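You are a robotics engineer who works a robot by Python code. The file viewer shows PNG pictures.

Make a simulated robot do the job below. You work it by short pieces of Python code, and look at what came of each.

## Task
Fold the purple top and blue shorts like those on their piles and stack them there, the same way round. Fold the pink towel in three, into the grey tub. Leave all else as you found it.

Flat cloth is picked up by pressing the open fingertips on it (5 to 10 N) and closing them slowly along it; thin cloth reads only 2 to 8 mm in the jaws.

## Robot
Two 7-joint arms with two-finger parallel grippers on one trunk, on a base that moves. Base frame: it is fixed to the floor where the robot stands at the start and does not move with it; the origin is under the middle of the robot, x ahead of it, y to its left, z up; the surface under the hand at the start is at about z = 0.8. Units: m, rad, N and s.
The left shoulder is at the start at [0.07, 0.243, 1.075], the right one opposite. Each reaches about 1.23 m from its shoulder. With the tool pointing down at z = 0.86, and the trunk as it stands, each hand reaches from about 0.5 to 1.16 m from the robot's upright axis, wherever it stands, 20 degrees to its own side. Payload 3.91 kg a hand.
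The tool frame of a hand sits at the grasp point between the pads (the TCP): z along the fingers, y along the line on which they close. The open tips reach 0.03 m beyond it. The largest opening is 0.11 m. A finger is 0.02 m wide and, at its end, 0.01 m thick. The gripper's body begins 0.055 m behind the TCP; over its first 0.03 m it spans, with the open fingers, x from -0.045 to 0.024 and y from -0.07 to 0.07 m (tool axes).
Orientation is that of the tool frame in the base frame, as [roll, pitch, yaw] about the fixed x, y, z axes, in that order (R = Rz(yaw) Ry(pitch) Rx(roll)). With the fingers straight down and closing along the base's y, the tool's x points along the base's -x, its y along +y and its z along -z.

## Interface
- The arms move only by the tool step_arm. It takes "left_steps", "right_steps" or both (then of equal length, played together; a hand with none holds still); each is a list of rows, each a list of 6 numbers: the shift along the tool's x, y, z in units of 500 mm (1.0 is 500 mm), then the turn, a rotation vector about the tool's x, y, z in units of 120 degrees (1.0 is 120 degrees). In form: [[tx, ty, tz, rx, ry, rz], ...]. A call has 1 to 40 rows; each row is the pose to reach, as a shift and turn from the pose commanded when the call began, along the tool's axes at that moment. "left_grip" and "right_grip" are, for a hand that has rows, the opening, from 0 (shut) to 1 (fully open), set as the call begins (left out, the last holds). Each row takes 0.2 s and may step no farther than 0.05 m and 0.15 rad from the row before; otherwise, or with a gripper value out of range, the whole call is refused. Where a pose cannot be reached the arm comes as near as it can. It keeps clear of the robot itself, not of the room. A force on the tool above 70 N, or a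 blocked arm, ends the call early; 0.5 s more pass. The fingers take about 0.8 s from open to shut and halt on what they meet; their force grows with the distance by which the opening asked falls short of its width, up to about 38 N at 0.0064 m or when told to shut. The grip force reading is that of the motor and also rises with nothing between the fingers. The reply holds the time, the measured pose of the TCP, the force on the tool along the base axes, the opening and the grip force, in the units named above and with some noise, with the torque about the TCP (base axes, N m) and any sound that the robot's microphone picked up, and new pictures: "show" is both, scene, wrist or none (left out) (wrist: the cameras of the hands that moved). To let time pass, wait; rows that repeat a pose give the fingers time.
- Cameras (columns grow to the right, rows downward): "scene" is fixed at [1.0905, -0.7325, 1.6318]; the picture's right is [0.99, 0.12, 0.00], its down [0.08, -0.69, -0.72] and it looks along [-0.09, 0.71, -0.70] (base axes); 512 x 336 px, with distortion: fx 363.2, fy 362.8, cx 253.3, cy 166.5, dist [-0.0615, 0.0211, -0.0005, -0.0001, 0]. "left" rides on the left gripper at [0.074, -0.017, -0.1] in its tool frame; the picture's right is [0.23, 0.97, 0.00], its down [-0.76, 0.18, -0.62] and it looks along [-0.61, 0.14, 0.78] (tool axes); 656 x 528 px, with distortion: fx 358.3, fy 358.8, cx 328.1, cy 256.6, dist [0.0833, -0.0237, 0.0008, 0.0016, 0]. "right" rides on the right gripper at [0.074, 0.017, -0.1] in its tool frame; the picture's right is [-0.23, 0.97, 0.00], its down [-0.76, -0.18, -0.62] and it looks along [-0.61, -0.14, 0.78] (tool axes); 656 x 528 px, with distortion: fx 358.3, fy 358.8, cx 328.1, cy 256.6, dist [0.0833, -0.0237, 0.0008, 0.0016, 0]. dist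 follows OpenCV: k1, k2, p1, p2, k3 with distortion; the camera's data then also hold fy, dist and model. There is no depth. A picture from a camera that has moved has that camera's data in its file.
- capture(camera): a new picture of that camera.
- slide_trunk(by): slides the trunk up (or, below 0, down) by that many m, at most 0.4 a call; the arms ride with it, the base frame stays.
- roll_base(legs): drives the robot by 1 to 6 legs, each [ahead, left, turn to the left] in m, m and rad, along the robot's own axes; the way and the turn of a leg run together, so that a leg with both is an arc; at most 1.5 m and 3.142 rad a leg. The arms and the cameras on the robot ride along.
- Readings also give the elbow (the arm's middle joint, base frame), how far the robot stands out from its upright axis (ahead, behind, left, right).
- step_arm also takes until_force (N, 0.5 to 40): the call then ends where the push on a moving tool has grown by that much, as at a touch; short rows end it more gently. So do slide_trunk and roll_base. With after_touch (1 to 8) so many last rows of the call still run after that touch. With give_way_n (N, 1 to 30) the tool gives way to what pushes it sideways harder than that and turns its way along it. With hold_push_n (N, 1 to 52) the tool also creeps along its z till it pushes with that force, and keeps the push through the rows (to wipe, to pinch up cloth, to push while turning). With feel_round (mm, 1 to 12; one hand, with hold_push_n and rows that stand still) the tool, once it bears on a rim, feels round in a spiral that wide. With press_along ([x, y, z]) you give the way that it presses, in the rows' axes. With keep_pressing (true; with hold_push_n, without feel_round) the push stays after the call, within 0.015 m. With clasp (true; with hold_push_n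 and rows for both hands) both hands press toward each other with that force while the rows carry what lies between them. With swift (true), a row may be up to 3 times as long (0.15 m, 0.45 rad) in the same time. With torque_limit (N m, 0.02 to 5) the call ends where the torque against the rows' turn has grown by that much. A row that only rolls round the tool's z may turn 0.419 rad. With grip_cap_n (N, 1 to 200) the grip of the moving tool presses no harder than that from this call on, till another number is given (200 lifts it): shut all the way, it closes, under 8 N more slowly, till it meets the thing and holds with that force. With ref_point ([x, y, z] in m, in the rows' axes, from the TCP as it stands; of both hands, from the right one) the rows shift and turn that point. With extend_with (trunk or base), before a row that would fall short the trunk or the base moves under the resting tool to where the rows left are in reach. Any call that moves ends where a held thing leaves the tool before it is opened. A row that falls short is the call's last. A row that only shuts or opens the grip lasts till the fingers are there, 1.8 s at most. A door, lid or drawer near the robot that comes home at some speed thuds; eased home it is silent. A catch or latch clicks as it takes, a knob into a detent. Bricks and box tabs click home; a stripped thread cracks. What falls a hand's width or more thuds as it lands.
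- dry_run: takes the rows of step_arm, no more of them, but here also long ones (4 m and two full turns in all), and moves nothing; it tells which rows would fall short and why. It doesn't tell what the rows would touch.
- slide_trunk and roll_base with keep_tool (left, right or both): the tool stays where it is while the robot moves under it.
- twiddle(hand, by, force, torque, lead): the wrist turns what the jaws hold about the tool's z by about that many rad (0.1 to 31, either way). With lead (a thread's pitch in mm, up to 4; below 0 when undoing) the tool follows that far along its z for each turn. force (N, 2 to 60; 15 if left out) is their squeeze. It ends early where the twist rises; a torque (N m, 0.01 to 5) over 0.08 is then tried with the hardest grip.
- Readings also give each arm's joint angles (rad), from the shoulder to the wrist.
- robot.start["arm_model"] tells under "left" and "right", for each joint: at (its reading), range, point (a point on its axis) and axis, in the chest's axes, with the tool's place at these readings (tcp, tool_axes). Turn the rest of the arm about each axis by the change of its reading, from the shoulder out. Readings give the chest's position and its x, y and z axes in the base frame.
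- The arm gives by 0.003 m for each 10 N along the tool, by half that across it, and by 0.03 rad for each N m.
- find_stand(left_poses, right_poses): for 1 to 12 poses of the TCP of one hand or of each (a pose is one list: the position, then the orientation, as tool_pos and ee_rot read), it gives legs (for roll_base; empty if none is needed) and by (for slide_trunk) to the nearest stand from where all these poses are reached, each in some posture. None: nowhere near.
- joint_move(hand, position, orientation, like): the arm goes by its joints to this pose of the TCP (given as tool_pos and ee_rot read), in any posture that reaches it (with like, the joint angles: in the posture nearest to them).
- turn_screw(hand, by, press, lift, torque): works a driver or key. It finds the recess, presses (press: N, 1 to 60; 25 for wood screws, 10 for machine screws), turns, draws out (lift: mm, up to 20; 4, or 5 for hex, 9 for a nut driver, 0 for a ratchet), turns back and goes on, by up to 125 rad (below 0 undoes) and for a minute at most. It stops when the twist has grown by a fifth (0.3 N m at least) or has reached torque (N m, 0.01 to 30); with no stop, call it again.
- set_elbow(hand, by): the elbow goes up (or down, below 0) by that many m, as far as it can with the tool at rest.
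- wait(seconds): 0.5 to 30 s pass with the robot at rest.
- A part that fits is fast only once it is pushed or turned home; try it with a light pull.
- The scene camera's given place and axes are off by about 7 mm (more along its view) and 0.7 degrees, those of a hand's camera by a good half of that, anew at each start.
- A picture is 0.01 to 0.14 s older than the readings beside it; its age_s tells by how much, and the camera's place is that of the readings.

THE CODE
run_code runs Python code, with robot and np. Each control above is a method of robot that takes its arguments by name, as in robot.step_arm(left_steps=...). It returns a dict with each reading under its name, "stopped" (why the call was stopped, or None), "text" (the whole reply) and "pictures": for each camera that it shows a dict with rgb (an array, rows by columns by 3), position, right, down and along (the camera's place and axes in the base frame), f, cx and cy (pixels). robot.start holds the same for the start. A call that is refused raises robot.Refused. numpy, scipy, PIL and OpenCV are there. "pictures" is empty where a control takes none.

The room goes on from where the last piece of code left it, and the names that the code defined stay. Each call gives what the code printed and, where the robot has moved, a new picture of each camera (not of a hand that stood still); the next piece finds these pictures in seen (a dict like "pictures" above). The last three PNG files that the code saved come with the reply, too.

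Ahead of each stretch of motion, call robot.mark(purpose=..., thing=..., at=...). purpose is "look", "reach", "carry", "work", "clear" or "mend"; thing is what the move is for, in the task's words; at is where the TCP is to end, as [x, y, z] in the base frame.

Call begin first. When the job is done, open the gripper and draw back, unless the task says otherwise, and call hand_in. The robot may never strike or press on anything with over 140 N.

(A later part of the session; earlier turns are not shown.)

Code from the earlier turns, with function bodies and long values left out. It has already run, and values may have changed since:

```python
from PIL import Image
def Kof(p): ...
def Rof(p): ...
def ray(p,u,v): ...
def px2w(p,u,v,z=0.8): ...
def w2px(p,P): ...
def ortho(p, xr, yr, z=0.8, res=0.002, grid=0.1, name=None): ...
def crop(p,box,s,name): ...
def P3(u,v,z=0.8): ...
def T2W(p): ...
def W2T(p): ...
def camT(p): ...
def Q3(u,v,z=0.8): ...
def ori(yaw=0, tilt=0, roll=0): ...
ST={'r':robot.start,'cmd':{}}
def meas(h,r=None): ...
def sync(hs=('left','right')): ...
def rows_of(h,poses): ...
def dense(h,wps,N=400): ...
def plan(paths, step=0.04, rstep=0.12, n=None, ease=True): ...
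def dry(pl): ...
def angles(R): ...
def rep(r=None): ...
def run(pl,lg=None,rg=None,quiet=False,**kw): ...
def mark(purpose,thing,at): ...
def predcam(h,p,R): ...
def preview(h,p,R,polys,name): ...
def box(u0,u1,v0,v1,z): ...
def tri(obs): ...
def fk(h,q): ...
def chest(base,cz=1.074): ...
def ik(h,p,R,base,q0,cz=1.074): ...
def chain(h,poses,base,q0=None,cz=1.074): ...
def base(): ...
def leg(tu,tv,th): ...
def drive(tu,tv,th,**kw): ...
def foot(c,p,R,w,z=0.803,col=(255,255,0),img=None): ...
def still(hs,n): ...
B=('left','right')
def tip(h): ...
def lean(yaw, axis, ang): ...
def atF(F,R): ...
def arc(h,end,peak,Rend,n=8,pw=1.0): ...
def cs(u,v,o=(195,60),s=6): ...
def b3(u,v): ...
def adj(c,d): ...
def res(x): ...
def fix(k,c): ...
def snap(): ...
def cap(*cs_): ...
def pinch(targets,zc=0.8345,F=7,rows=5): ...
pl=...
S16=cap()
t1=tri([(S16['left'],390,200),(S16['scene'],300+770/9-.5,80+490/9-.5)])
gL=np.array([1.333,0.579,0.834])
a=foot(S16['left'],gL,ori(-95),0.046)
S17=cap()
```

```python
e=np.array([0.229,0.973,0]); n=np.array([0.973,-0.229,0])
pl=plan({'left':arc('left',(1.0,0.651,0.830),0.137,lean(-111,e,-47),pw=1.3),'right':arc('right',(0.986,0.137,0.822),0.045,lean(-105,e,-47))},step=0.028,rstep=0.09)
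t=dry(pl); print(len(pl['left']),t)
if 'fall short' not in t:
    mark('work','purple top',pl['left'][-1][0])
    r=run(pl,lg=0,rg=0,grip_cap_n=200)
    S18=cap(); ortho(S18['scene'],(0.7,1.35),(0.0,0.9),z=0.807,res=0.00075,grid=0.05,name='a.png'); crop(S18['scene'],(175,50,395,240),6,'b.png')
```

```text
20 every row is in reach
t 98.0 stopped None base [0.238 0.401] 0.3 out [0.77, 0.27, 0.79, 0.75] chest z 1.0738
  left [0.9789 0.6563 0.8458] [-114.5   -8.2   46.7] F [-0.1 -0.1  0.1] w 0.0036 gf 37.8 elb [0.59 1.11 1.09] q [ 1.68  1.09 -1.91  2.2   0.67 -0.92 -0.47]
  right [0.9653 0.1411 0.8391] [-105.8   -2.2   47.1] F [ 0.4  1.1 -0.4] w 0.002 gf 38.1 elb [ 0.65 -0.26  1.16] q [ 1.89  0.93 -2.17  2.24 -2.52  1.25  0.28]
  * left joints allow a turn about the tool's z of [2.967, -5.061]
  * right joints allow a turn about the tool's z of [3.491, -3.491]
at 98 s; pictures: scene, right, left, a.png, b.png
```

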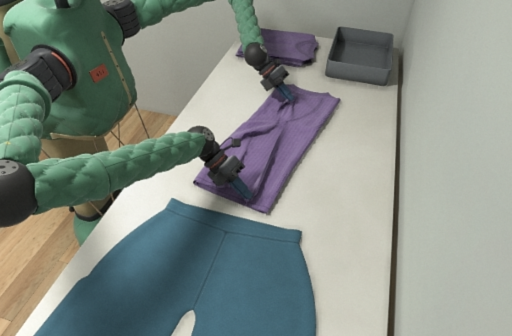

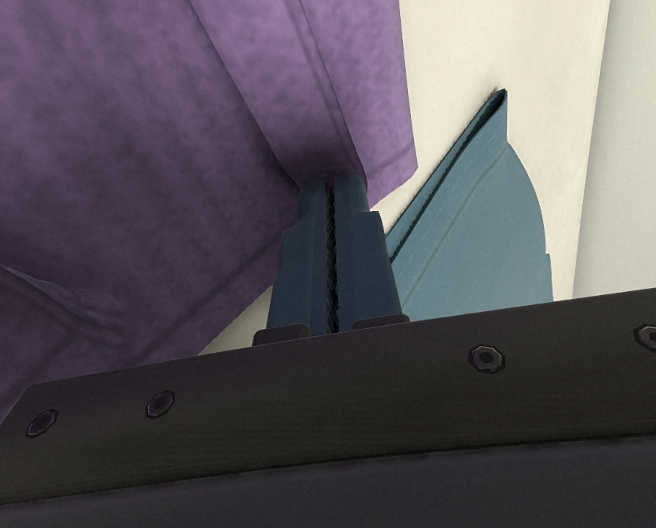

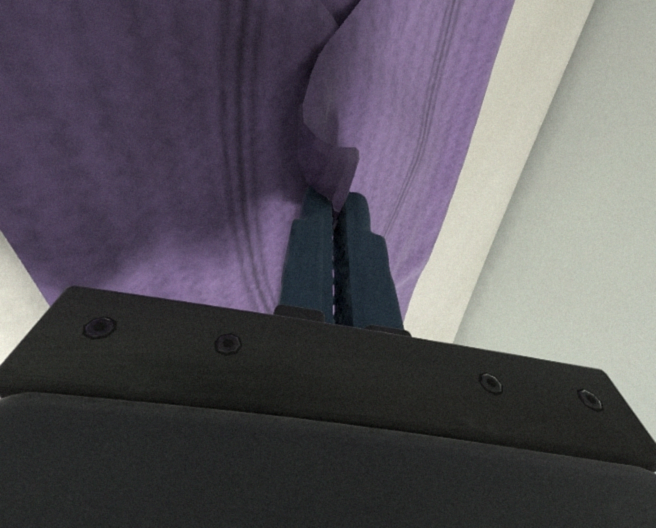

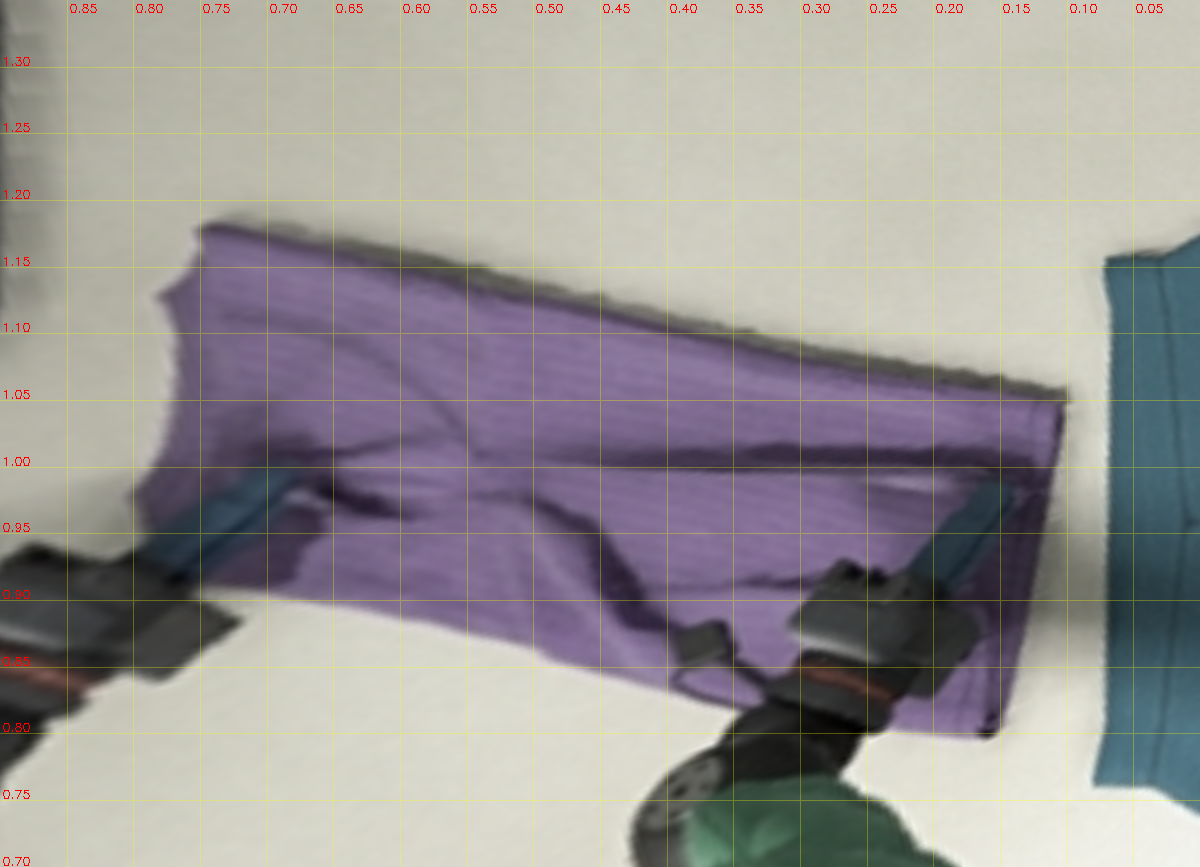

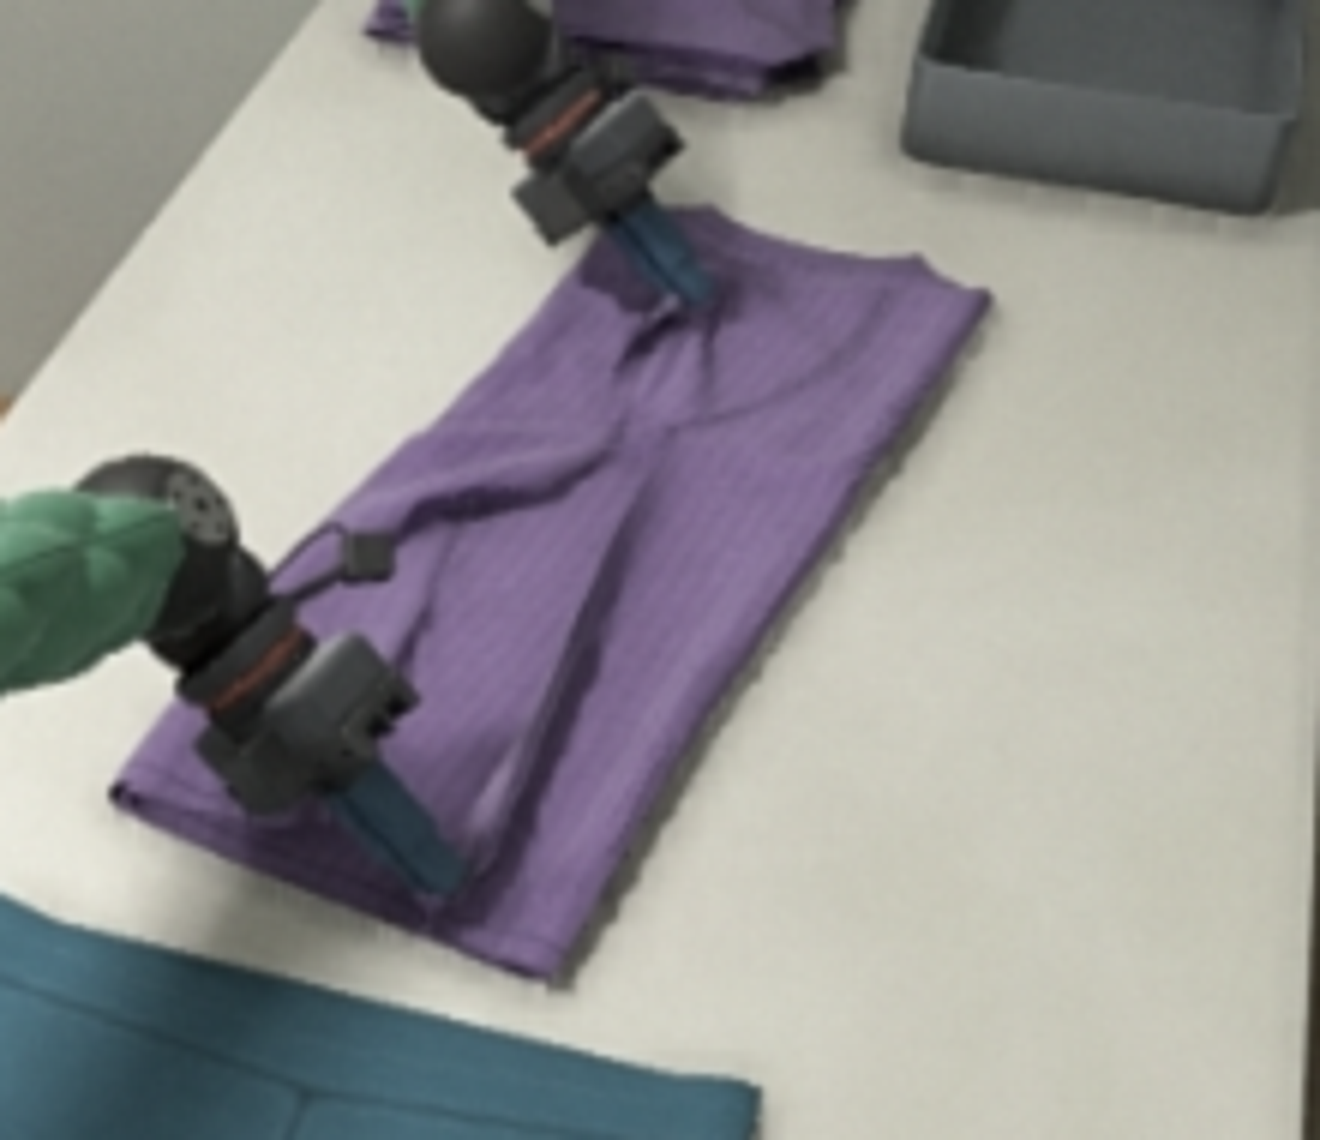

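```python
pl={}
for h in B:
    p,R=ST['cmd'][h]
    pl[h]=[(p-n*a+np.array([0,0,z]),R) for a,z in [(0,0.003),(0.001,0.006),(0.008,0.007),(0.02,0.007),(0.035,0.007),(0.05,0.012),(0.06,0.035),(0.062,0.06)]]
print(dry(pl))
mark('clear','purple top',pl['left'][-1][0])
r=run(pl,lg=0.22,rg=0.22)
S19=cap(); ortho(S19['scene'],(0.7,1.35),(0.0,0.9),z=0.807,res=0.00075,grid=0.05,name='a.png'); crop(S19['scene'],(175,50,395,240),6,'b.png')
```

```text
every row is in reach
t 100.1 stopped None base [0.238 0.401] 0.3 out [0.72, 0.27, 0.82, 0.76] chest z 1.074
  left [0.9187 0.6704 0.906 ] [-114.4   -8.    46.6] F [-0.3  0.2 -0.4] w 0.0237 gf 0.1 elb [0.53 1.13 1.11] q [ 1.77  1.2  -1.88  2.35  0.78 -0.99 -0.52]
  right [0.9041 0.1551 0.899 ] [-105.7   -2.1   47. ] F [ 1.   0.9 -1.1] w 0.0239 gf 0.1 elb [ 0.62 -0.27  1.19] q [ 1.98  0.97 -2.14  2.39 -2.43  1.36  0.28]
  * left joints allow a turn about the tool's z of [2.793, -3.665]
  * right joints allow a turn about the tool's z of [2.967, -3.491]
at 100 s; pictures: scene, right, left, a.png, b.png
```

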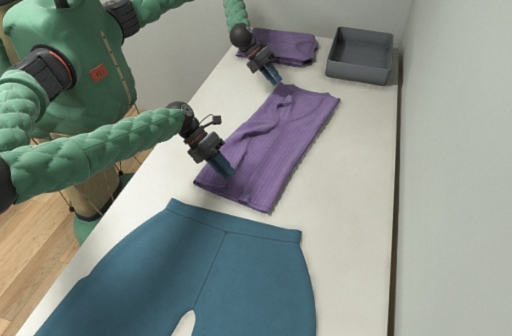

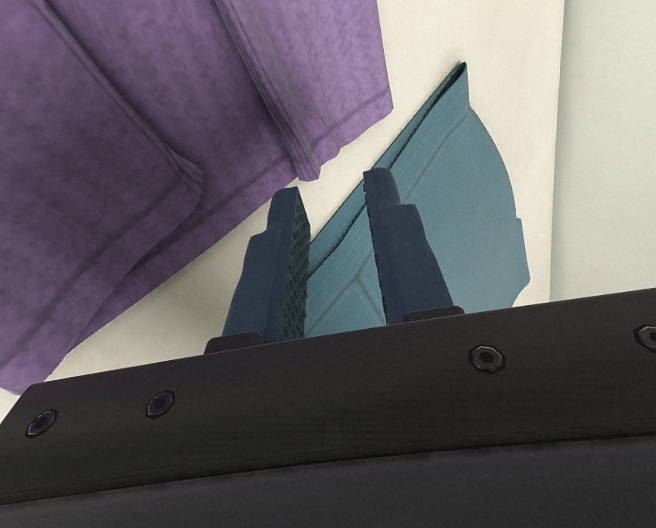

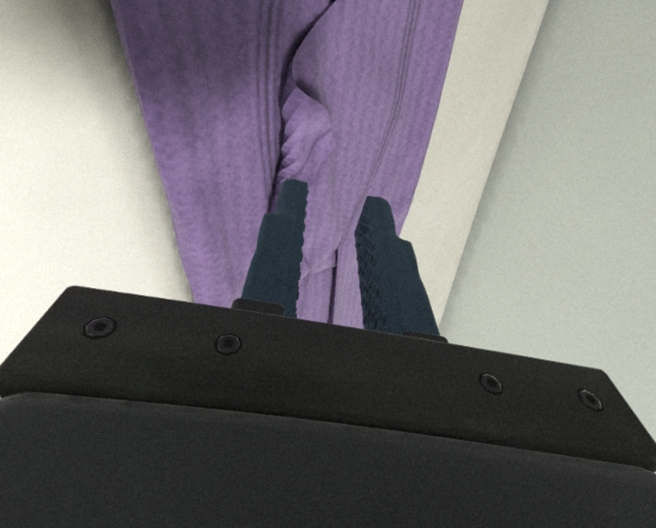

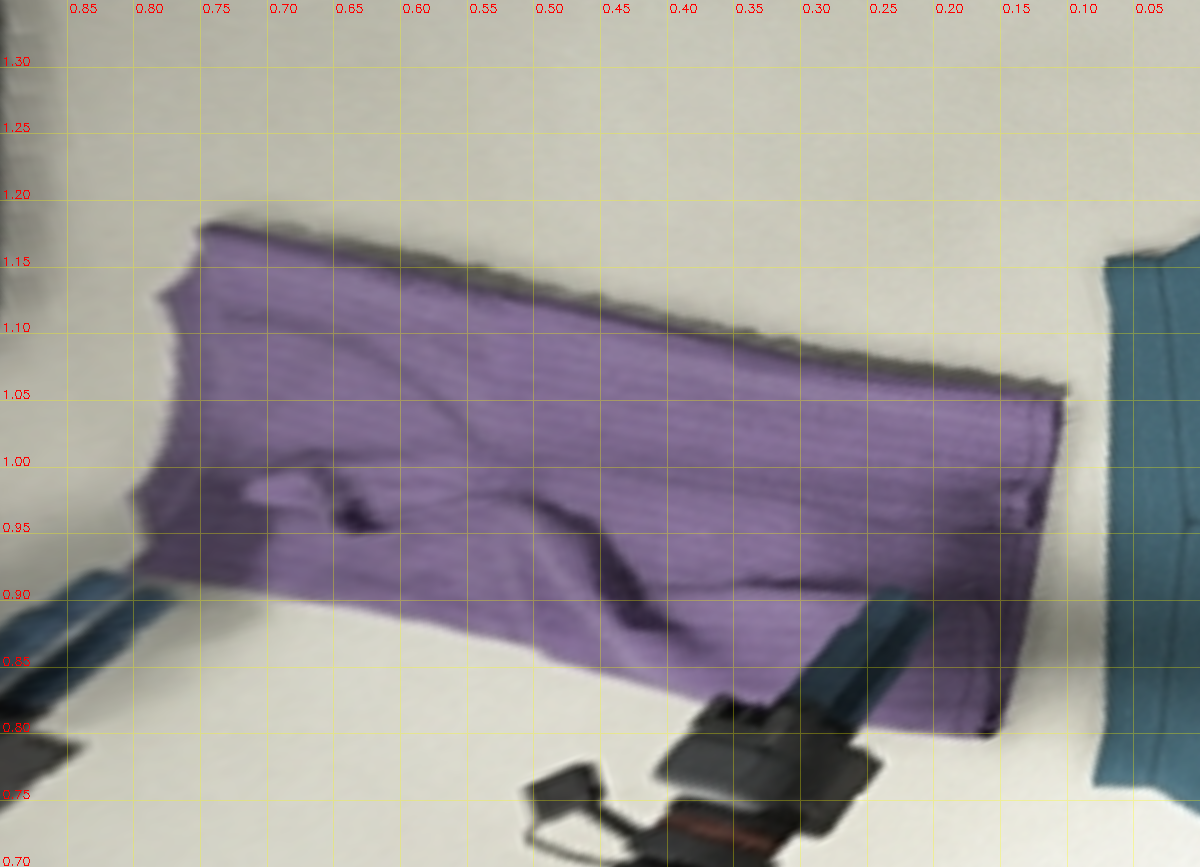

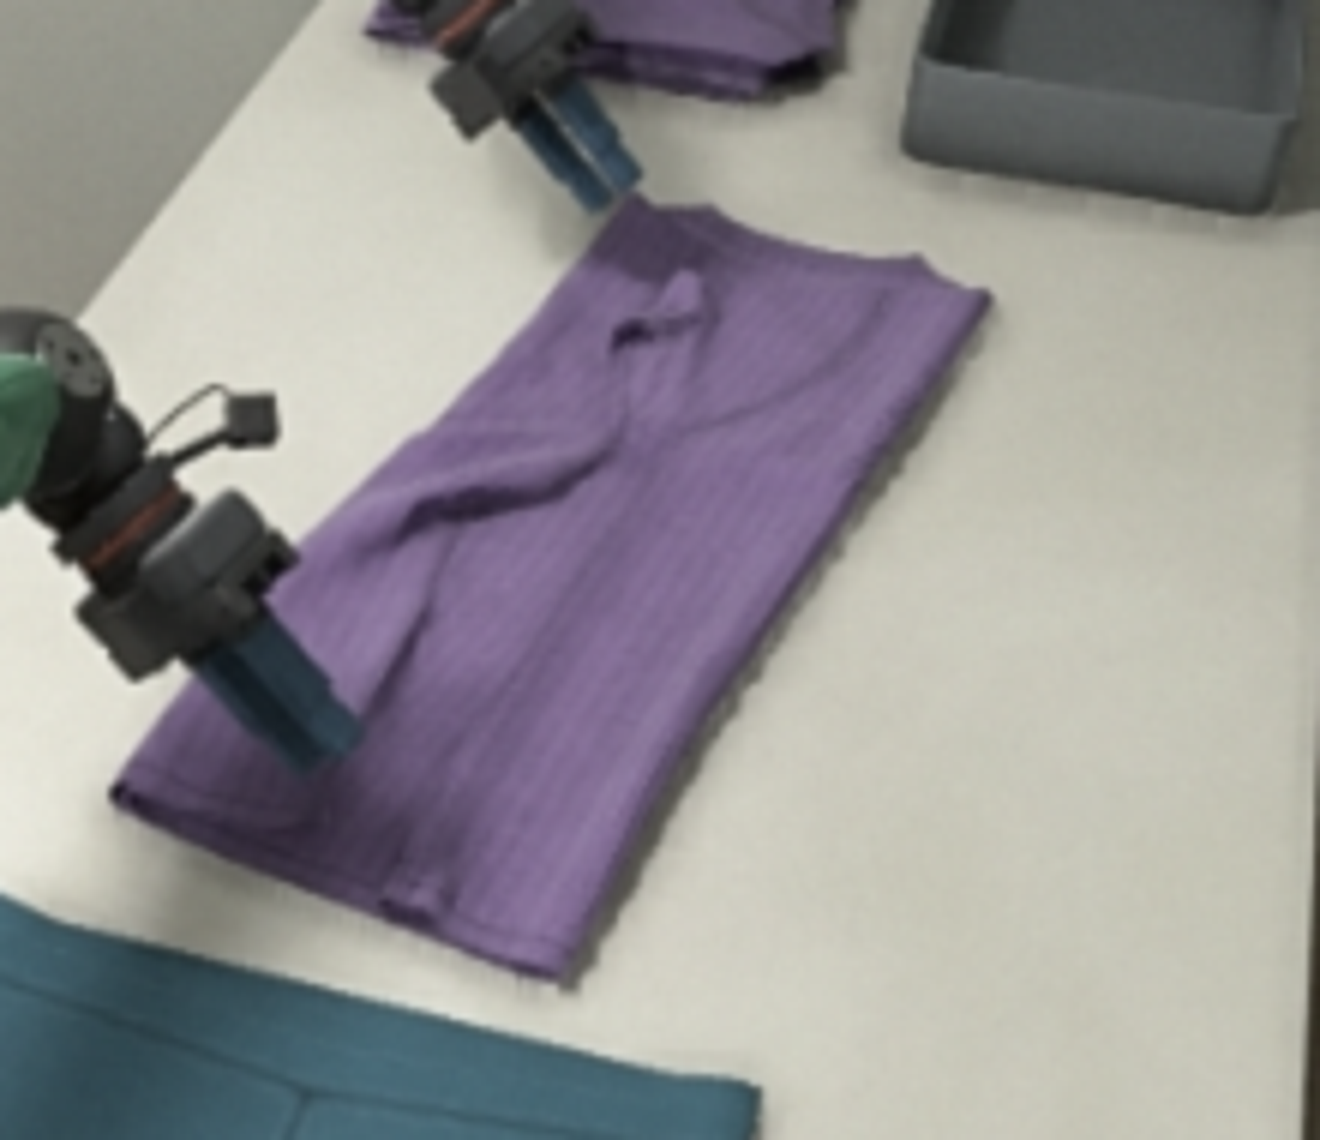

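```python
crop(S19['left'],(200,0,460,330),4,'a.png'); crop(S19['scene'],(260,80,320,135),16,'b.png')
ortho(S19['right'],(0.75,1.1),(0.05,0.3),z=0.806,res=0.0004,grid=0.05,name='c.png')
print(tri([(S19['left'],297,86),(S19['scene'],*cs(688,268,(175,50)))]))
```

```text
(array([0.98404897, 0.68575198, 0.82747877]), [0.0024, 0.0024])
at 100 s; pictures: a.png, b.png, c.png
```

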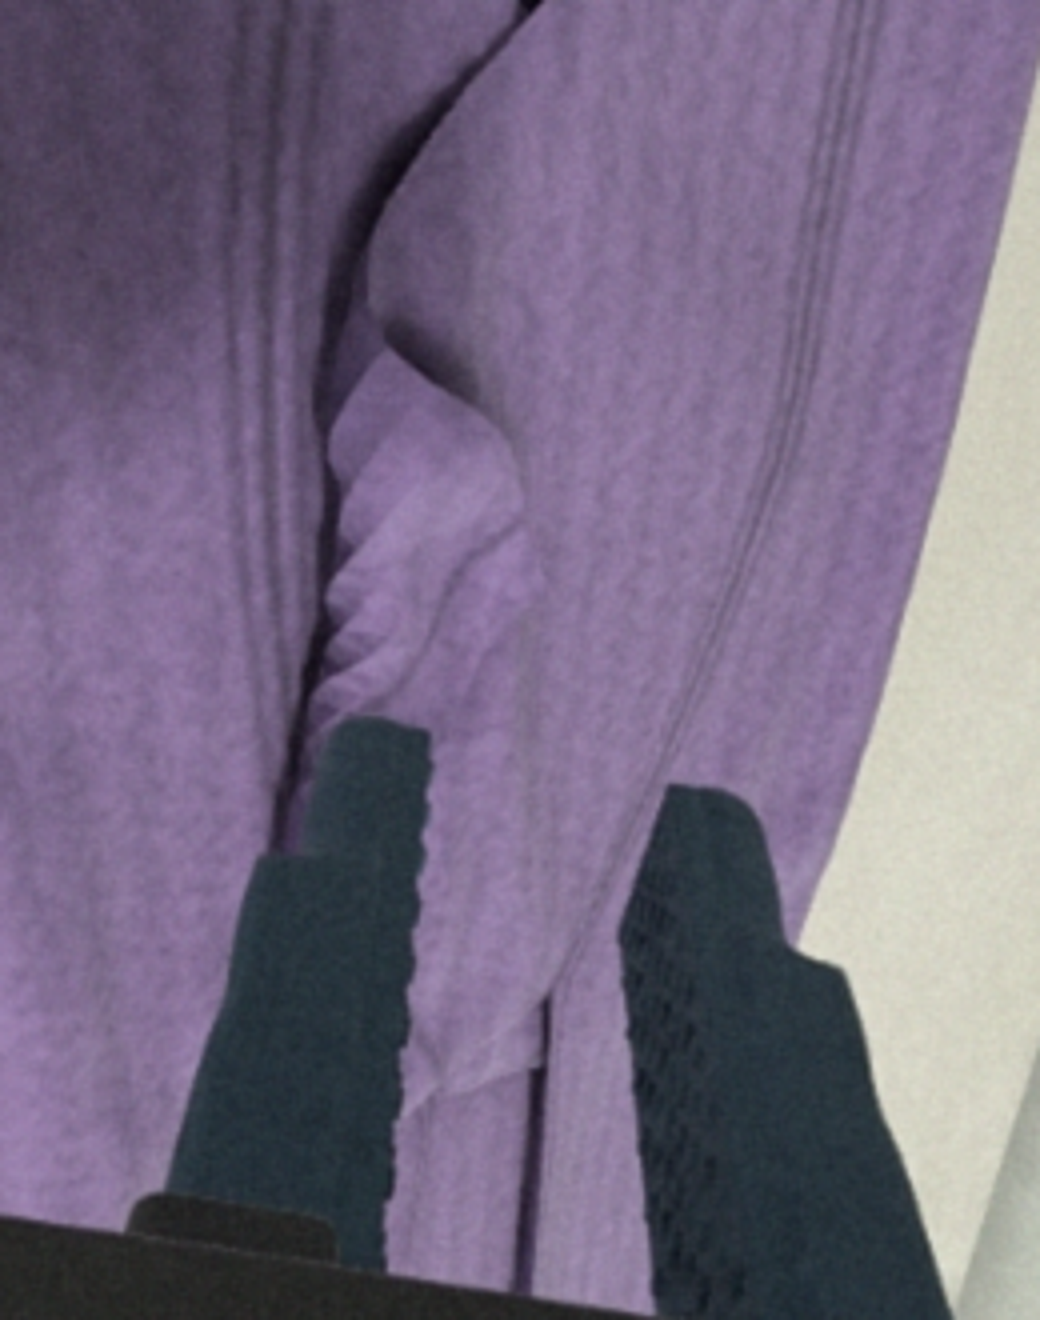

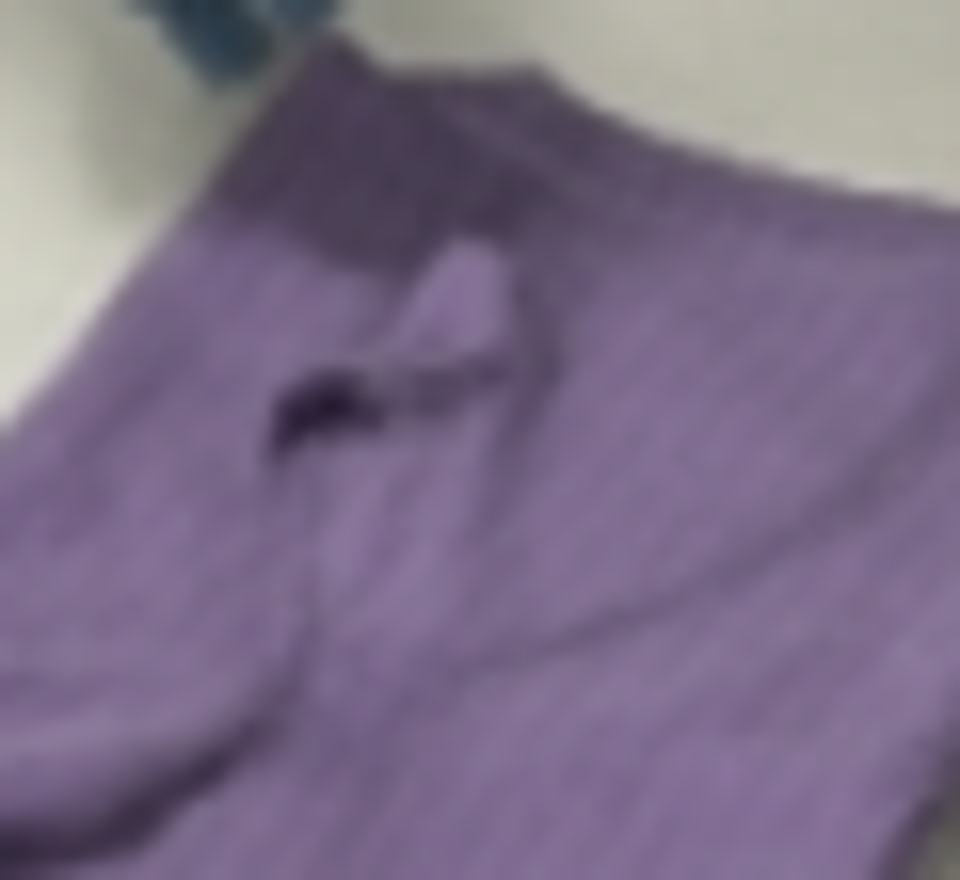

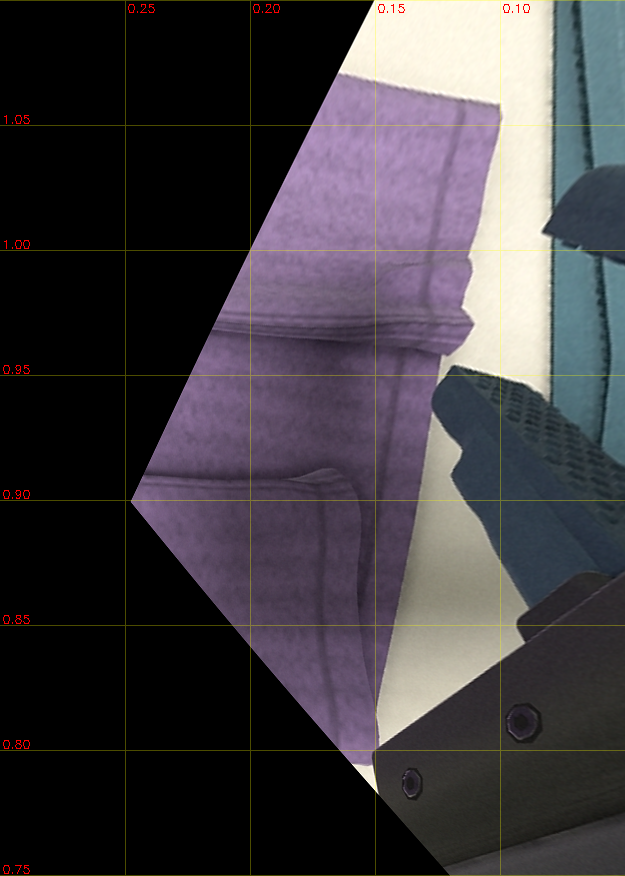

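```python
def segd(a,b,c,d):
    s=np.linspace(0,1,15)[:,None]; P=a+(b-a)*s; Q=c+(d-c)*s
    return np.linalg.norm(P[:,None]-Q[None],axis=2).min()
def caps(h,q,base_,cz=1.074):
    c,Rc=chest(base_,cz); p,R,pts=fk(h,q); W=lambda x:Rc@x+c
    T=lambda x,y,z:W(p+R@np.array([x,y,z]))
    return [(W(pts[1]),W(pts[3]),0.075),(W(pts[3]),W(pts[3]),0.08),(W(pts[3]),W(pts[5]),0.052),(W(pts[5]),W(pts[5]),0.055),(W(pts[5]),T(0,0,-0.08),0.045),(T(-0.01,-0.045,-0.075),T(-0.01,0.045,-0.075),0.038),(T(0.08,0,-0.11),T(0.03,0,-0.14),0.028)]
def sim(seq,base_,q0=None,cz=1.074,show=True):
    q=q0 or {h:np.array(ST['r'][h+'_joint angles']) for h in B}; q=dict(q); rows=[]
    for L,R_ in seq:
        es=[]
        for h,(p,R) in zip(B,(L,R_)):
            q[h],e_,er,el=ik(h,p,R,base_,q[h],cz); es+=[e_,er]
        C={h:caps(h,q[h],base_,cz) for h in B}
        cl=min(segd(a,b,c,d)-r1-r2 for a,b,r1 in C['left'] for c,d,r2 in C['right'])
        vmax=max(max(a[1],b[1])+r for a,b,r in C['left'])
        rows.append((max(es[0],es[2]),max(es[1],es[3]),cl,vmax))
        if show: print('  err %.3f %.2f clear %.3f vmax %.2f'%rows[-1],'elbL',C['left'][1][0].round(2),'elbR',C['right'][1][0].round(2),'qL',q['left'].round(1),'qR',q['right'].round(1))
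    return np.array(rows),q
n1=np.array([0.984,-0.176,0]); e1=np.array([0.176,0.984,0])
gN=np.array([0.8336,0.173,0.804]); gF=np.array([1.0276,0.138,0.804])
def halfseq(leanL,leanR,L=0.55):
    out=[]
    for s in (0,0.25,0.5,0.75,1):
        a=np.pi*s; d=(1-np.cos(a))/2*L*e1+np.array([0,0,0.22*np.sin(a)+0.03*s])
        out.append((atF(gF+d,lean(-10,n1,-leanL*s)),atF(gN+d,lean(-10,n1,-leanR*s))))
    return out
print(lean(-10,n1,-40)[:,2])
for b in [(0.238,0.401,0),(0.25,0.55,-20),(0.25,0.65,-25),(0.25,0.72,-35)]:
    print(b); sim(halfseq(42,38),b)
```

```text
[-0.11317409 -0.63274603 -0.76604444]
(0.238, 0.401, 0)
  err 0.000 0.00 clear 0.044 vmax 0.72 elbL [0.85 0.6  1.05] elbR [ 0.63 -0.27  1.15] qL [ 1.5 -0.  -1.6  1.3  1.6 -1.5  1.1] qR [ 1.9  1.  -2.   2.2 -1.6  1.3 -1.7]
  err 0.000 0.00 clear 0.044 vmax 0.79 elbL [0.84 0.71 1.11] elbR [ 0.69 -0.18  1.26] qL [ 1.6  0.2 -1.4  1.4  1.7 -1.6  1.1] qR [ 2.   0.7 -1.9  2.1 -1.3  1.6 -1.7]
  err 0.000 0.00 clear 0.038 vmax 0.95 elbL [0.8  0.87 1.1 ] elbR [0.77 0.03 1.32] qL [ 1.6  0.5 -1.3  1.5  1.8 -1.6  0.9] qR [ 2.1  0.3 -1.8  1.8 -1.1  1.7 -1.6]
  err 0.000 0.00 clear -0.005 vmax 1.06 elbL [0.73 0.98 1.04] elbR [0.8  0.27 1.27] qL [ 1.5  0.7 -1.2  1.4  1.9 -1.6  0.6] qR [ 2.  -0.1 -1.9  1.3 -1.1  1.8 -1.6]
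  err 0.000 0.00 clear -0.049 vmax 1.09 elbL [0.69 1.01 0.96] elbR [0.8  0.39 1.13] qL [ 1.3  0.8 -1.2  1.3  2.  -1.4  0.3] qR [ 1.7 -0.4 -1.9  1.  -1.3  2.  -1.7]
(0.25, 0.55, -20)
  err 0.000 0.00 clear 0.044 vmax 0.83 elbL [0.93 0.63 1.06] elbR [ 0.49 -0.17  1.14] qL [ 1.5  0.2 -1.6  1.3  1.6 -1.5  1.3] qR [ 1.8  0.8 -1.9  2.  -1.5  1.3 -2.1]
  err 0.000 0.00 clear 0.044 vmax 0.83 elbL [0.94 0.74 1.12] elbR [ 0.55 -0.11  1.24] qL [ 1.7  0.4 -1.5  1.5  1.7 -1.5  1.2] qR [ 2.   0.6 -1.8  2.  -1.3  1.6 -2. ]
  err 0.000 0.00 clear 0.044 vmax 1.01 elbL [0.91 0.93 1.11] elbR [0.66 0.07 1.31] qL [ 1.6  0.8 -1.4  1.7  1.8 -1.5  1.1] qR [ 2.   0.2 -1.8  1.8 -1.2  1.7 -1.8]
  err 0.000 0.00 clear 0.034 vmax 1.17 elbL [0.82 1.09 1.07] elbR [0.73 0.29 1.28] qL [ 1.5  1.1 -1.3  1.7  2.  -1.4  0.8] qR [ 2.  -0.2 -1.8  1.4 -1.2  1.8 -1.8]
  err 0.028 0.07 clear 0.039 vmax 1.23 elbL [0.77 1.15 1.02] elbR [0.77 0.35 1.1 ] qL [ 1.3  1.2 -1.3  1.7  2.1 -1.2  0.5] qR [ 1.6 -0.4 -1.8  1.3 -1.5  2.  -1.7]
(0.25, 0.65, -25)
  err 0.000 0.00 clear 0.044 vmax 0.92 elbL [0.91 0.62 1.05] elbR [ 0.42 -0.09  1.13] qL [ 1.5  0.1 -1.6  1.1  1.5 -1.5  1.2] qR [ 1.7  0.8 -1.9  1.9 -1.5  1.4 -2.3]
  err 0.000 0.00 clear 0.044 vmax 0.92 elbL [0.95 0.74 1.11] elbR [ 0.48 -0.04  1.23] qL [ 1.6  0.3 -1.4  1.3  1.6 -1.6  1.3] qR [ 1.9  0.6 -1.8  1.9 -1.4  1.6 -2.2]
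  err 0.000 0.00 clear 0.044 vmax 1.02 elbL [0.95 0.94 1.1 ] elbR [0.61 0.11 1.3 ] qL [ 1.6  0.7 -1.3  1.6  1.7 -1.5  1.2] qR [ 2.   0.2 -1.8  1.8 -1.3  1.7 -1.9]
  err 0.000 0.00 clear 0.044 vmax 1.21 elbL [0.88 1.13 1.05] elbR [0.7  0.31 1.28] qL [ 1.5  1.1 -1.2  1.7  1.9 -1.4  0.9] qR [ 2.  -0.2 -1.8  1.5 -1.2  1.8 -1.8]
  err 0.001 0.00 clear 0.026 vmax 1.28 elbL [0.82 1.2  1.  ] elbR [0.75 0.4  1.12] qL [ 1.2  1.2 -1.2  1.7  2.  -1.1  0.6] qR [ 1.7 -0.4 -1.8  1.3 -1.5  2.  -1.8]
(0.25, 0.72, -35)
  err 0.000 0.00 clear 0.044 vmax 0.95 elbL [0.93 0.63 1.05] elbR [ 0.38 -0.02  1.11] qL [ 1.5  0.2 -1.6  1.   1.5 -1.5  1.3] qR [ 1.7  0.6 -1.8  1.7 -1.5  1.4 -2.5]
  err 0.000 0.00 clear 0.044 vmax 0.95 elbL [0.97 0.75 1.11] elbR [0.43 0.03 1.21] qL [ 1.6  0.4 -1.4  1.3  1.6 -1.5  1.3] qR [ 1.9  0.5 -1.7  1.8 -1.4  1.6 -2.3]
  err 0.000 0.00 clear 0.044 vmax 1.03 elbL [0.98 0.95 1.1 ] elbR [0.55 0.16 1.29] qL [ 1.6  0.8 -1.3  1.6  1.7 -1.5  1.3] qR [ 2.   0.2 -1.7  1.7 -1.3  1.8 -2.1]
  err 0.000 0.00 clear 0.044 vmax 1.23 elbL [0.91 1.15 1.07] elbR [0.65 0.34 1.27] qL [ 1.5  1.2 -1.3  1.8  1.9 -1.3  1. ] qR [ 2.  -0.2 -1.7  1.5 -1.3  1.8 -1.9]
  err 0.021 0.06 clear 0.057 vmax 1.31 elbL [0.86 1.23 1.04] elbR [0.7  0.39 1.1 ] qL [ 1.3  1.4 -1.4  1.8  2.1 -1.   0.7] qR [ 1.6 -0.4 -1.7  1.4 -1.7  2.  -1.9]
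at 100 s; pictures: none, as the robot has not moved
```

```python
mark('reach','purple top',(1.028,0.138,0.835))
r=drive(0.25,0.65,-25)
pl=plan({'left':[((1.02,0.30,0.93),ori(-45,0,12)),((1.028,0.145,0.895),ori(-10))],'right':[((0.80,0.16,0.915),ori(-50,0,15)),((0.832,0.175,0.895),ori(-10))]},rstep=0.14)
t=dry(pl); print(len(pl['left']),t)
if 'fall short' not in t:
    r=run(pl,lg=0.42,rg=0.42)
    S20=cap()
    a=foot(S20['left'],gF+[0,0,.03],ori(-10),0.046,z=0.807); b=foot(S20['right'],gN+[0,0,.03],ori(-10),0.046,z=0.807)
    Image.fromarray(np.vstack([a[0:300,130:560],b[0:300,130:560]])).resize((860,1200),Image.BICUBIC).save('a.png')
```

```text
t 102.1 stopped None base [0.252 0.65 ] -25.4 out [0.72, 0.27, 0.82, 0.76] chest z 1.0741
  left [0.9816 0.5967 0.9068] [-140.2   -8.3   46.6] F [-0.1 -0.1  0.3] w 0.0237 gf 0.0 elb [0.84 1.18 1.11] q [ 1.78  1.2  -1.88  2.35  0.78 -1.   -0.52]
  right [0.7449 0.1389 0.898 ] [-131.5   -2.2   47. ] F [ 0.8  0.2 -0.7] w 0.0239 gf 0.0 elb [ 0.31 -0.12  1.19] q [ 1.98  0.97 -2.14  2.39 -2.43  1.36  0.28]
20 every row is in reach
t 107.2 stopped None base [0.252 0.649] -25.4 out [0.97, 0.27, 0.37, 0.68] chest z 1.0735
  left [1.0285 0.1472 0.8957] [-9.9  0.1 -0.1] F [-0.4 -0.1  0.1] w 0.0456 gf 0.0 elb [0.93 0.65 1.08] q [ 1.58  0.15 -1.55  1.17  1.56 -1.59  1.29]
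  right [0.8322 0.176  0.8956] [-10.1   0.2   0.1] F [0.1 0.5 0.4] w 0.0459 gf 0.1 elb [ 0.42 -0.07  1.24] q [ 2.01  0.74 -2.09  1.95 -1.35  1.26 -2.32]
  * left joints allow a turn about the tool's z of [4.189, -1.745]
  * right joints allow a turn about the tool's z of [5.411, -0.698]
at 107 s; pictures: scene, right, left, a.png
```

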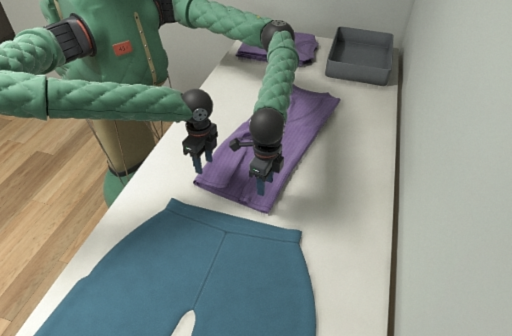

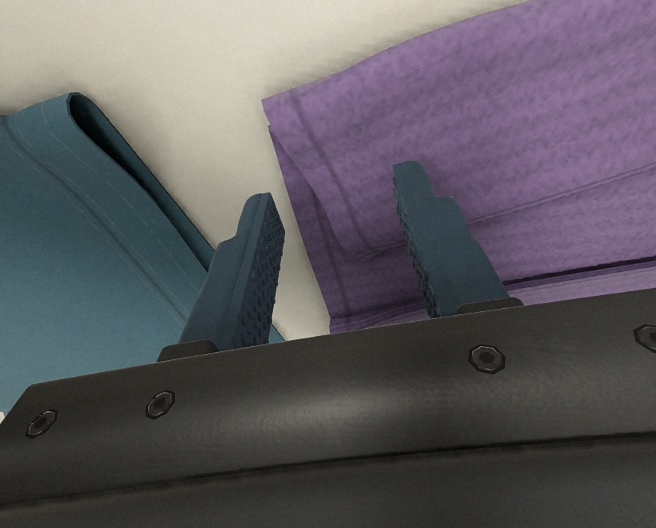

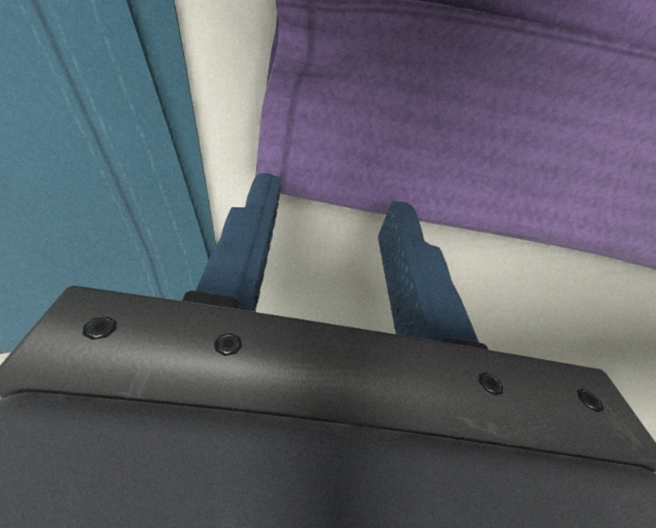

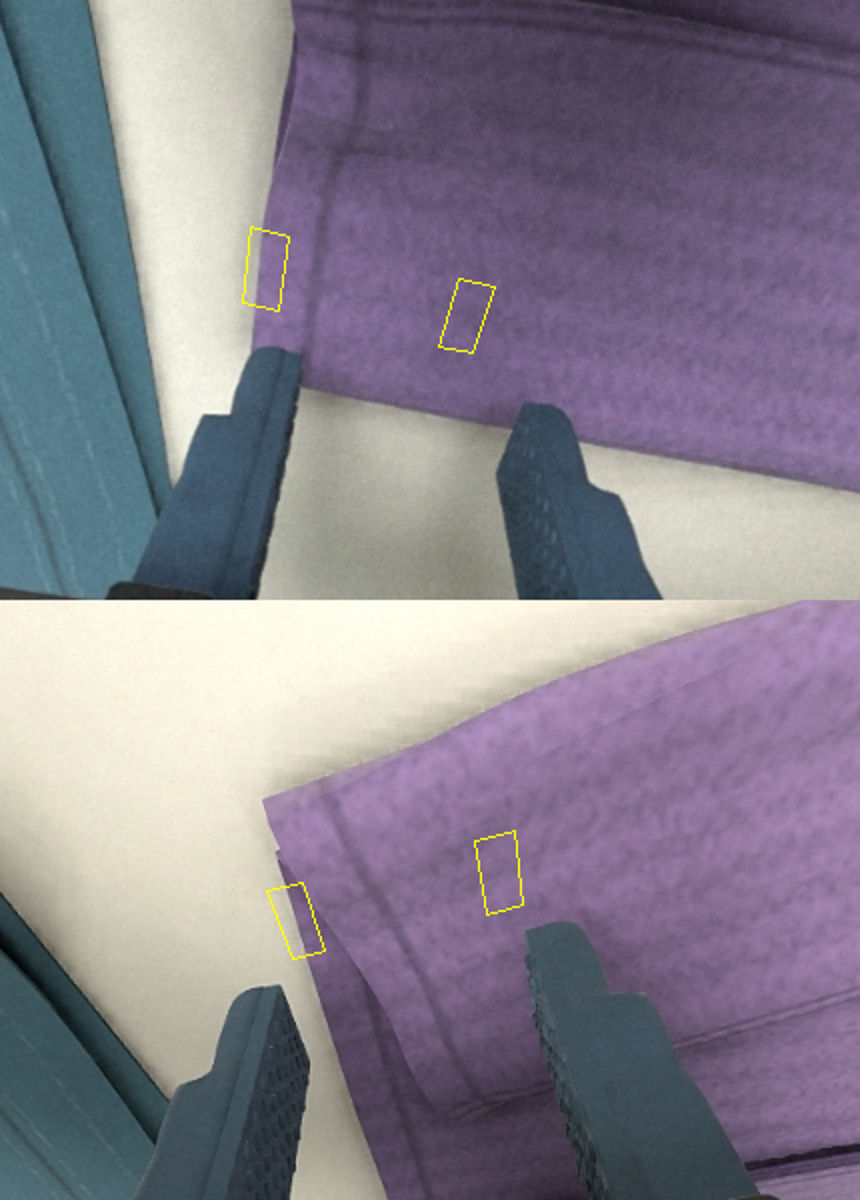

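```python
gN2=gN+0.009*e1-0.004*n1; gF2=gF+0.005*e1
r=run({h:[ST['cmd'][h]] for h in B},lg=0.46,rg=0.46,quiet=True) if False else None
def pinch(targets,zc=0.8345,F=7,rows=5,w=None):
    hs=list(targets)
    pl=plan({h:[((p[0],p[1],zc+0.018),R),((p[0],p[1],zc),R)] for h,(p,R) in targets.items()},step=0.025)
    t=dry(pl)
    if 'fall short' in t: print(t); return
    g={('lg' if h=='left' else 'rg'):w for h in hs}
    r=run(pl,quiet=True,**g)
    if r['stopped']: rep(); return
    r=run(still(hs,rows),hold_push_n=F,quiet=True)
    print({h:(meas(h)[0].round(4),r[h+'_contact_force']) for h in hs})
    if min(r[h+'_contact_force'][2] for h in hs)<4.5:
        r=run(still(hs,3),hold_push_n=F,quiet=True); print({h:(meas(h)[0].round(4),r[h+'_contact_force']) for h in hs})
    g={('lg' if h=='left' else 'rg'):0 for h in hs}
    return run(still(hs,3),hold_push_n=F,grip_cap_n=7.9,**g)
r=pinch({'left':(gF2,ori(-10)),'right':(gN2,ori(-10))},zc=0.837,F=8,w=0.46)
S21=cap(); ortho(S21['scene'],(0.7,1.35),(0.0,0.9),z=0.809,res=0.00075,grid=0.05,name='a.png')
```

```text
{'left': (array([1.0281, 0.1444, 0.8348]), [-0.6, 1.0, 8.3]), 'right': (array([0.8313, 0.1845, 0.8344]), [-0.7, 0.0, 7.2])}
t 114.2 stopped None base [0.252 0.649] -25.4 out [0.97, 0.27, 0.36, 0.67] chest z 1.0743
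  left [1.0283 0.1443 0.8349] [-9.9  0.3 -0.1] F [-0.5 -0.2  8.2] w 0.0099 gf 9.0 elb [0.92 0.64 1.05] q [ 1.53  0.14 -1.58  1.15  1.53 -1.53  1.28]
  right [0.8318 0.1846 0.8351] [-10.    0.2   0.2] F [-0.1 -0.   8.2] w 0.0116 gf 5.9 elb [ 0.44 -0.08  1.21] q [ 1.93  0.72 -2.11  1.95 -1.43  1.19 -2.28]
  * left_mean force [-0.51, 0.04, 7.89]
  * right_mean force [-0.15, -0.12, 8.08]
  * left joints allow a turn about the tool's z of [4.189, -1.745]
  * right joints allow a turn about the tool's z of [5.411, -0.698]
at 115 s; pictures: scene, right, left, a.png
```

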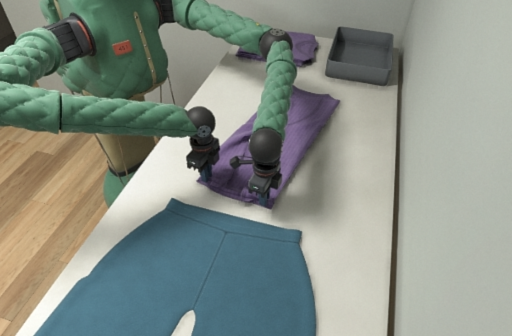

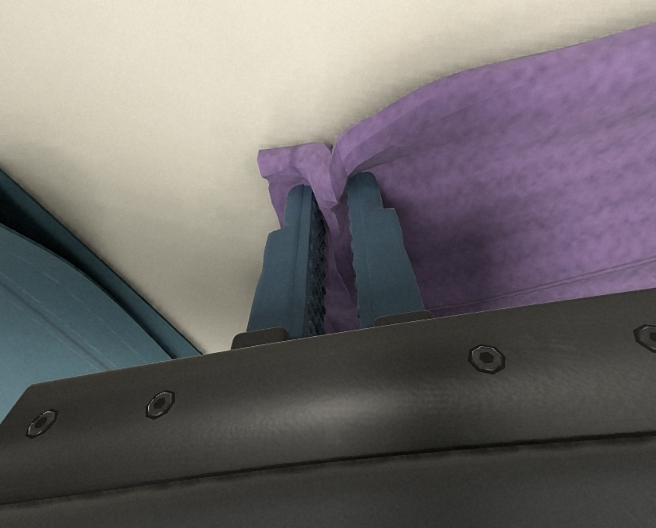

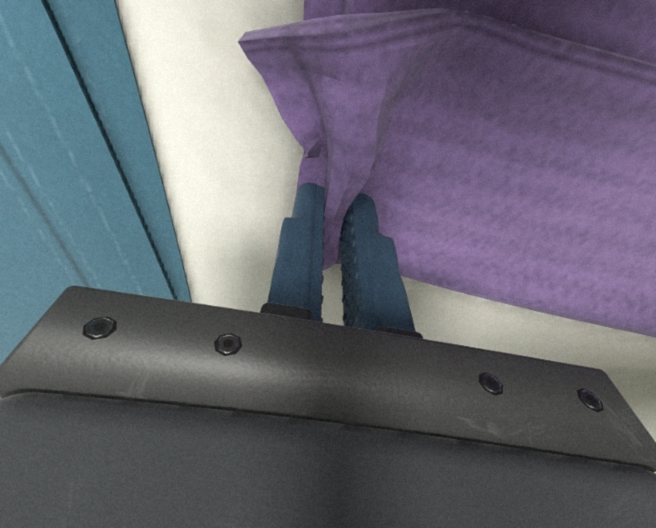

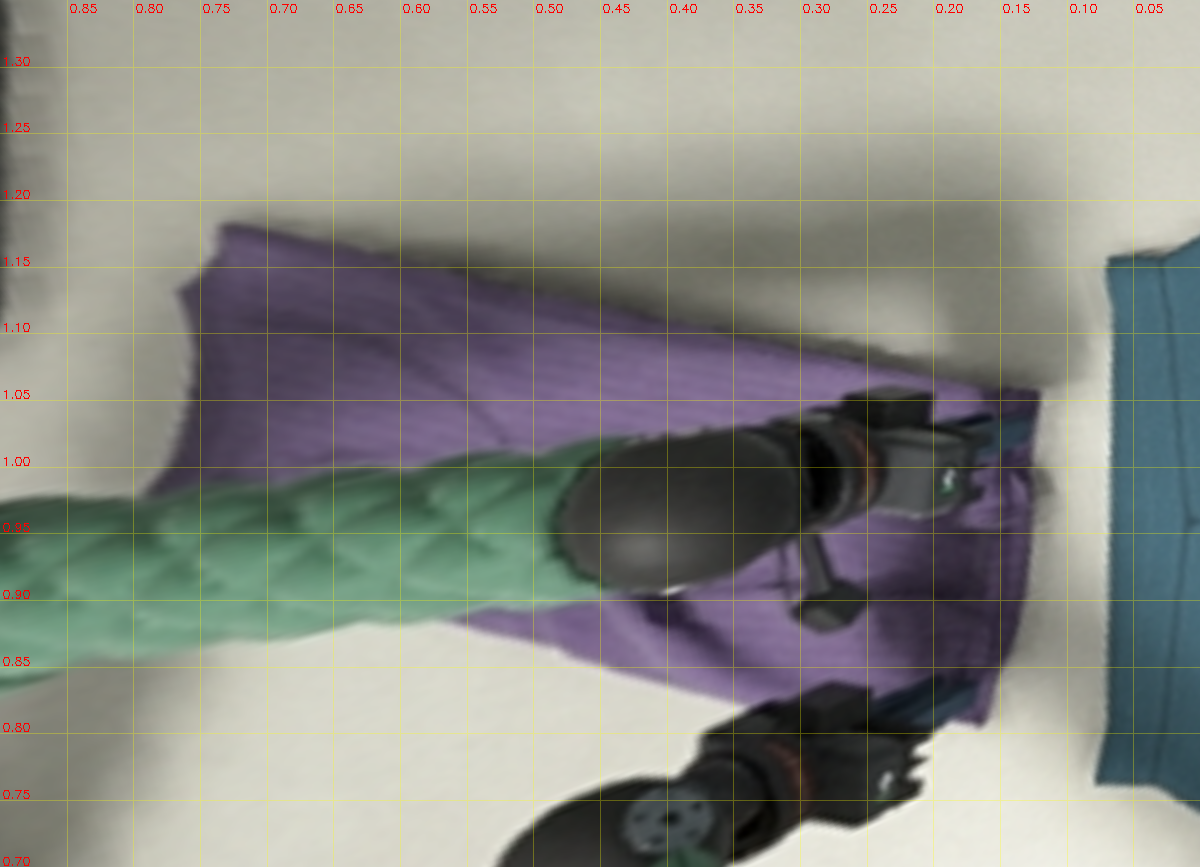

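```python
e=np.array([0.19,0.982,0]); n=np.array([0.982,-0.19,0])
pl=plan({'left':arc('left',(1.136,0.680,0.838),0.215,lean(-11,n,-40),pw=1.25,n=10),'right':arc('right',(0.937,0.717,0.838),0.215,lean(-11,n,-38),pw=1.25,n=10)},step=0.035,rstep=0.09)
t=dry(pl); print(len(pl['left']),t)
if 'fall short' not in t:
    mark('work','purple top',pl['left'][-1][0])
    r=run(pl,lg=0,rg=0,grip_cap_n=200)
    S22=cap(); ortho(S22['scene'],(0.7,1.35),(0.2,1.0),z=0.815,res=0.00075,grid=0.05,name='a.png'); crop(S22['scene'],(200,30,400,190),6,'b.png')
```

```text
24 every row is in reach
t 122.3 stopped None base [0.252 0.649] -25.4 out [0.82, 0.27, 0.83, 0.32] chest z 1.0739
  left [1.1411 0.6985 0.8582] [-11.   -0.1 -39.7] F [-0.4 -0.1  0.6] w 0.007 gf 25.6 elb [0.82 1.19 1.01] q [ 1.22  1.21 -1.23  1.72  1.99 -1.14  0.62]
  right [0.9415 0.7347 0.8556] [-10.6  -0.5 -38.1] F [0.6 0.7 0. ] w 0.0067 gf 23.8 elb [0.75 0.4  1.11] q [ 1.66 -0.38 -1.78  1.31 -1.53  2.01 -1.74]
  * left joints allow a turn about the tool's z of [3.665, -2.443]
  * right joints allow a turn about the tool's z of [3.84, -1.222]
at 122 s; pictures: scene, right, left, a.png, b.png
```

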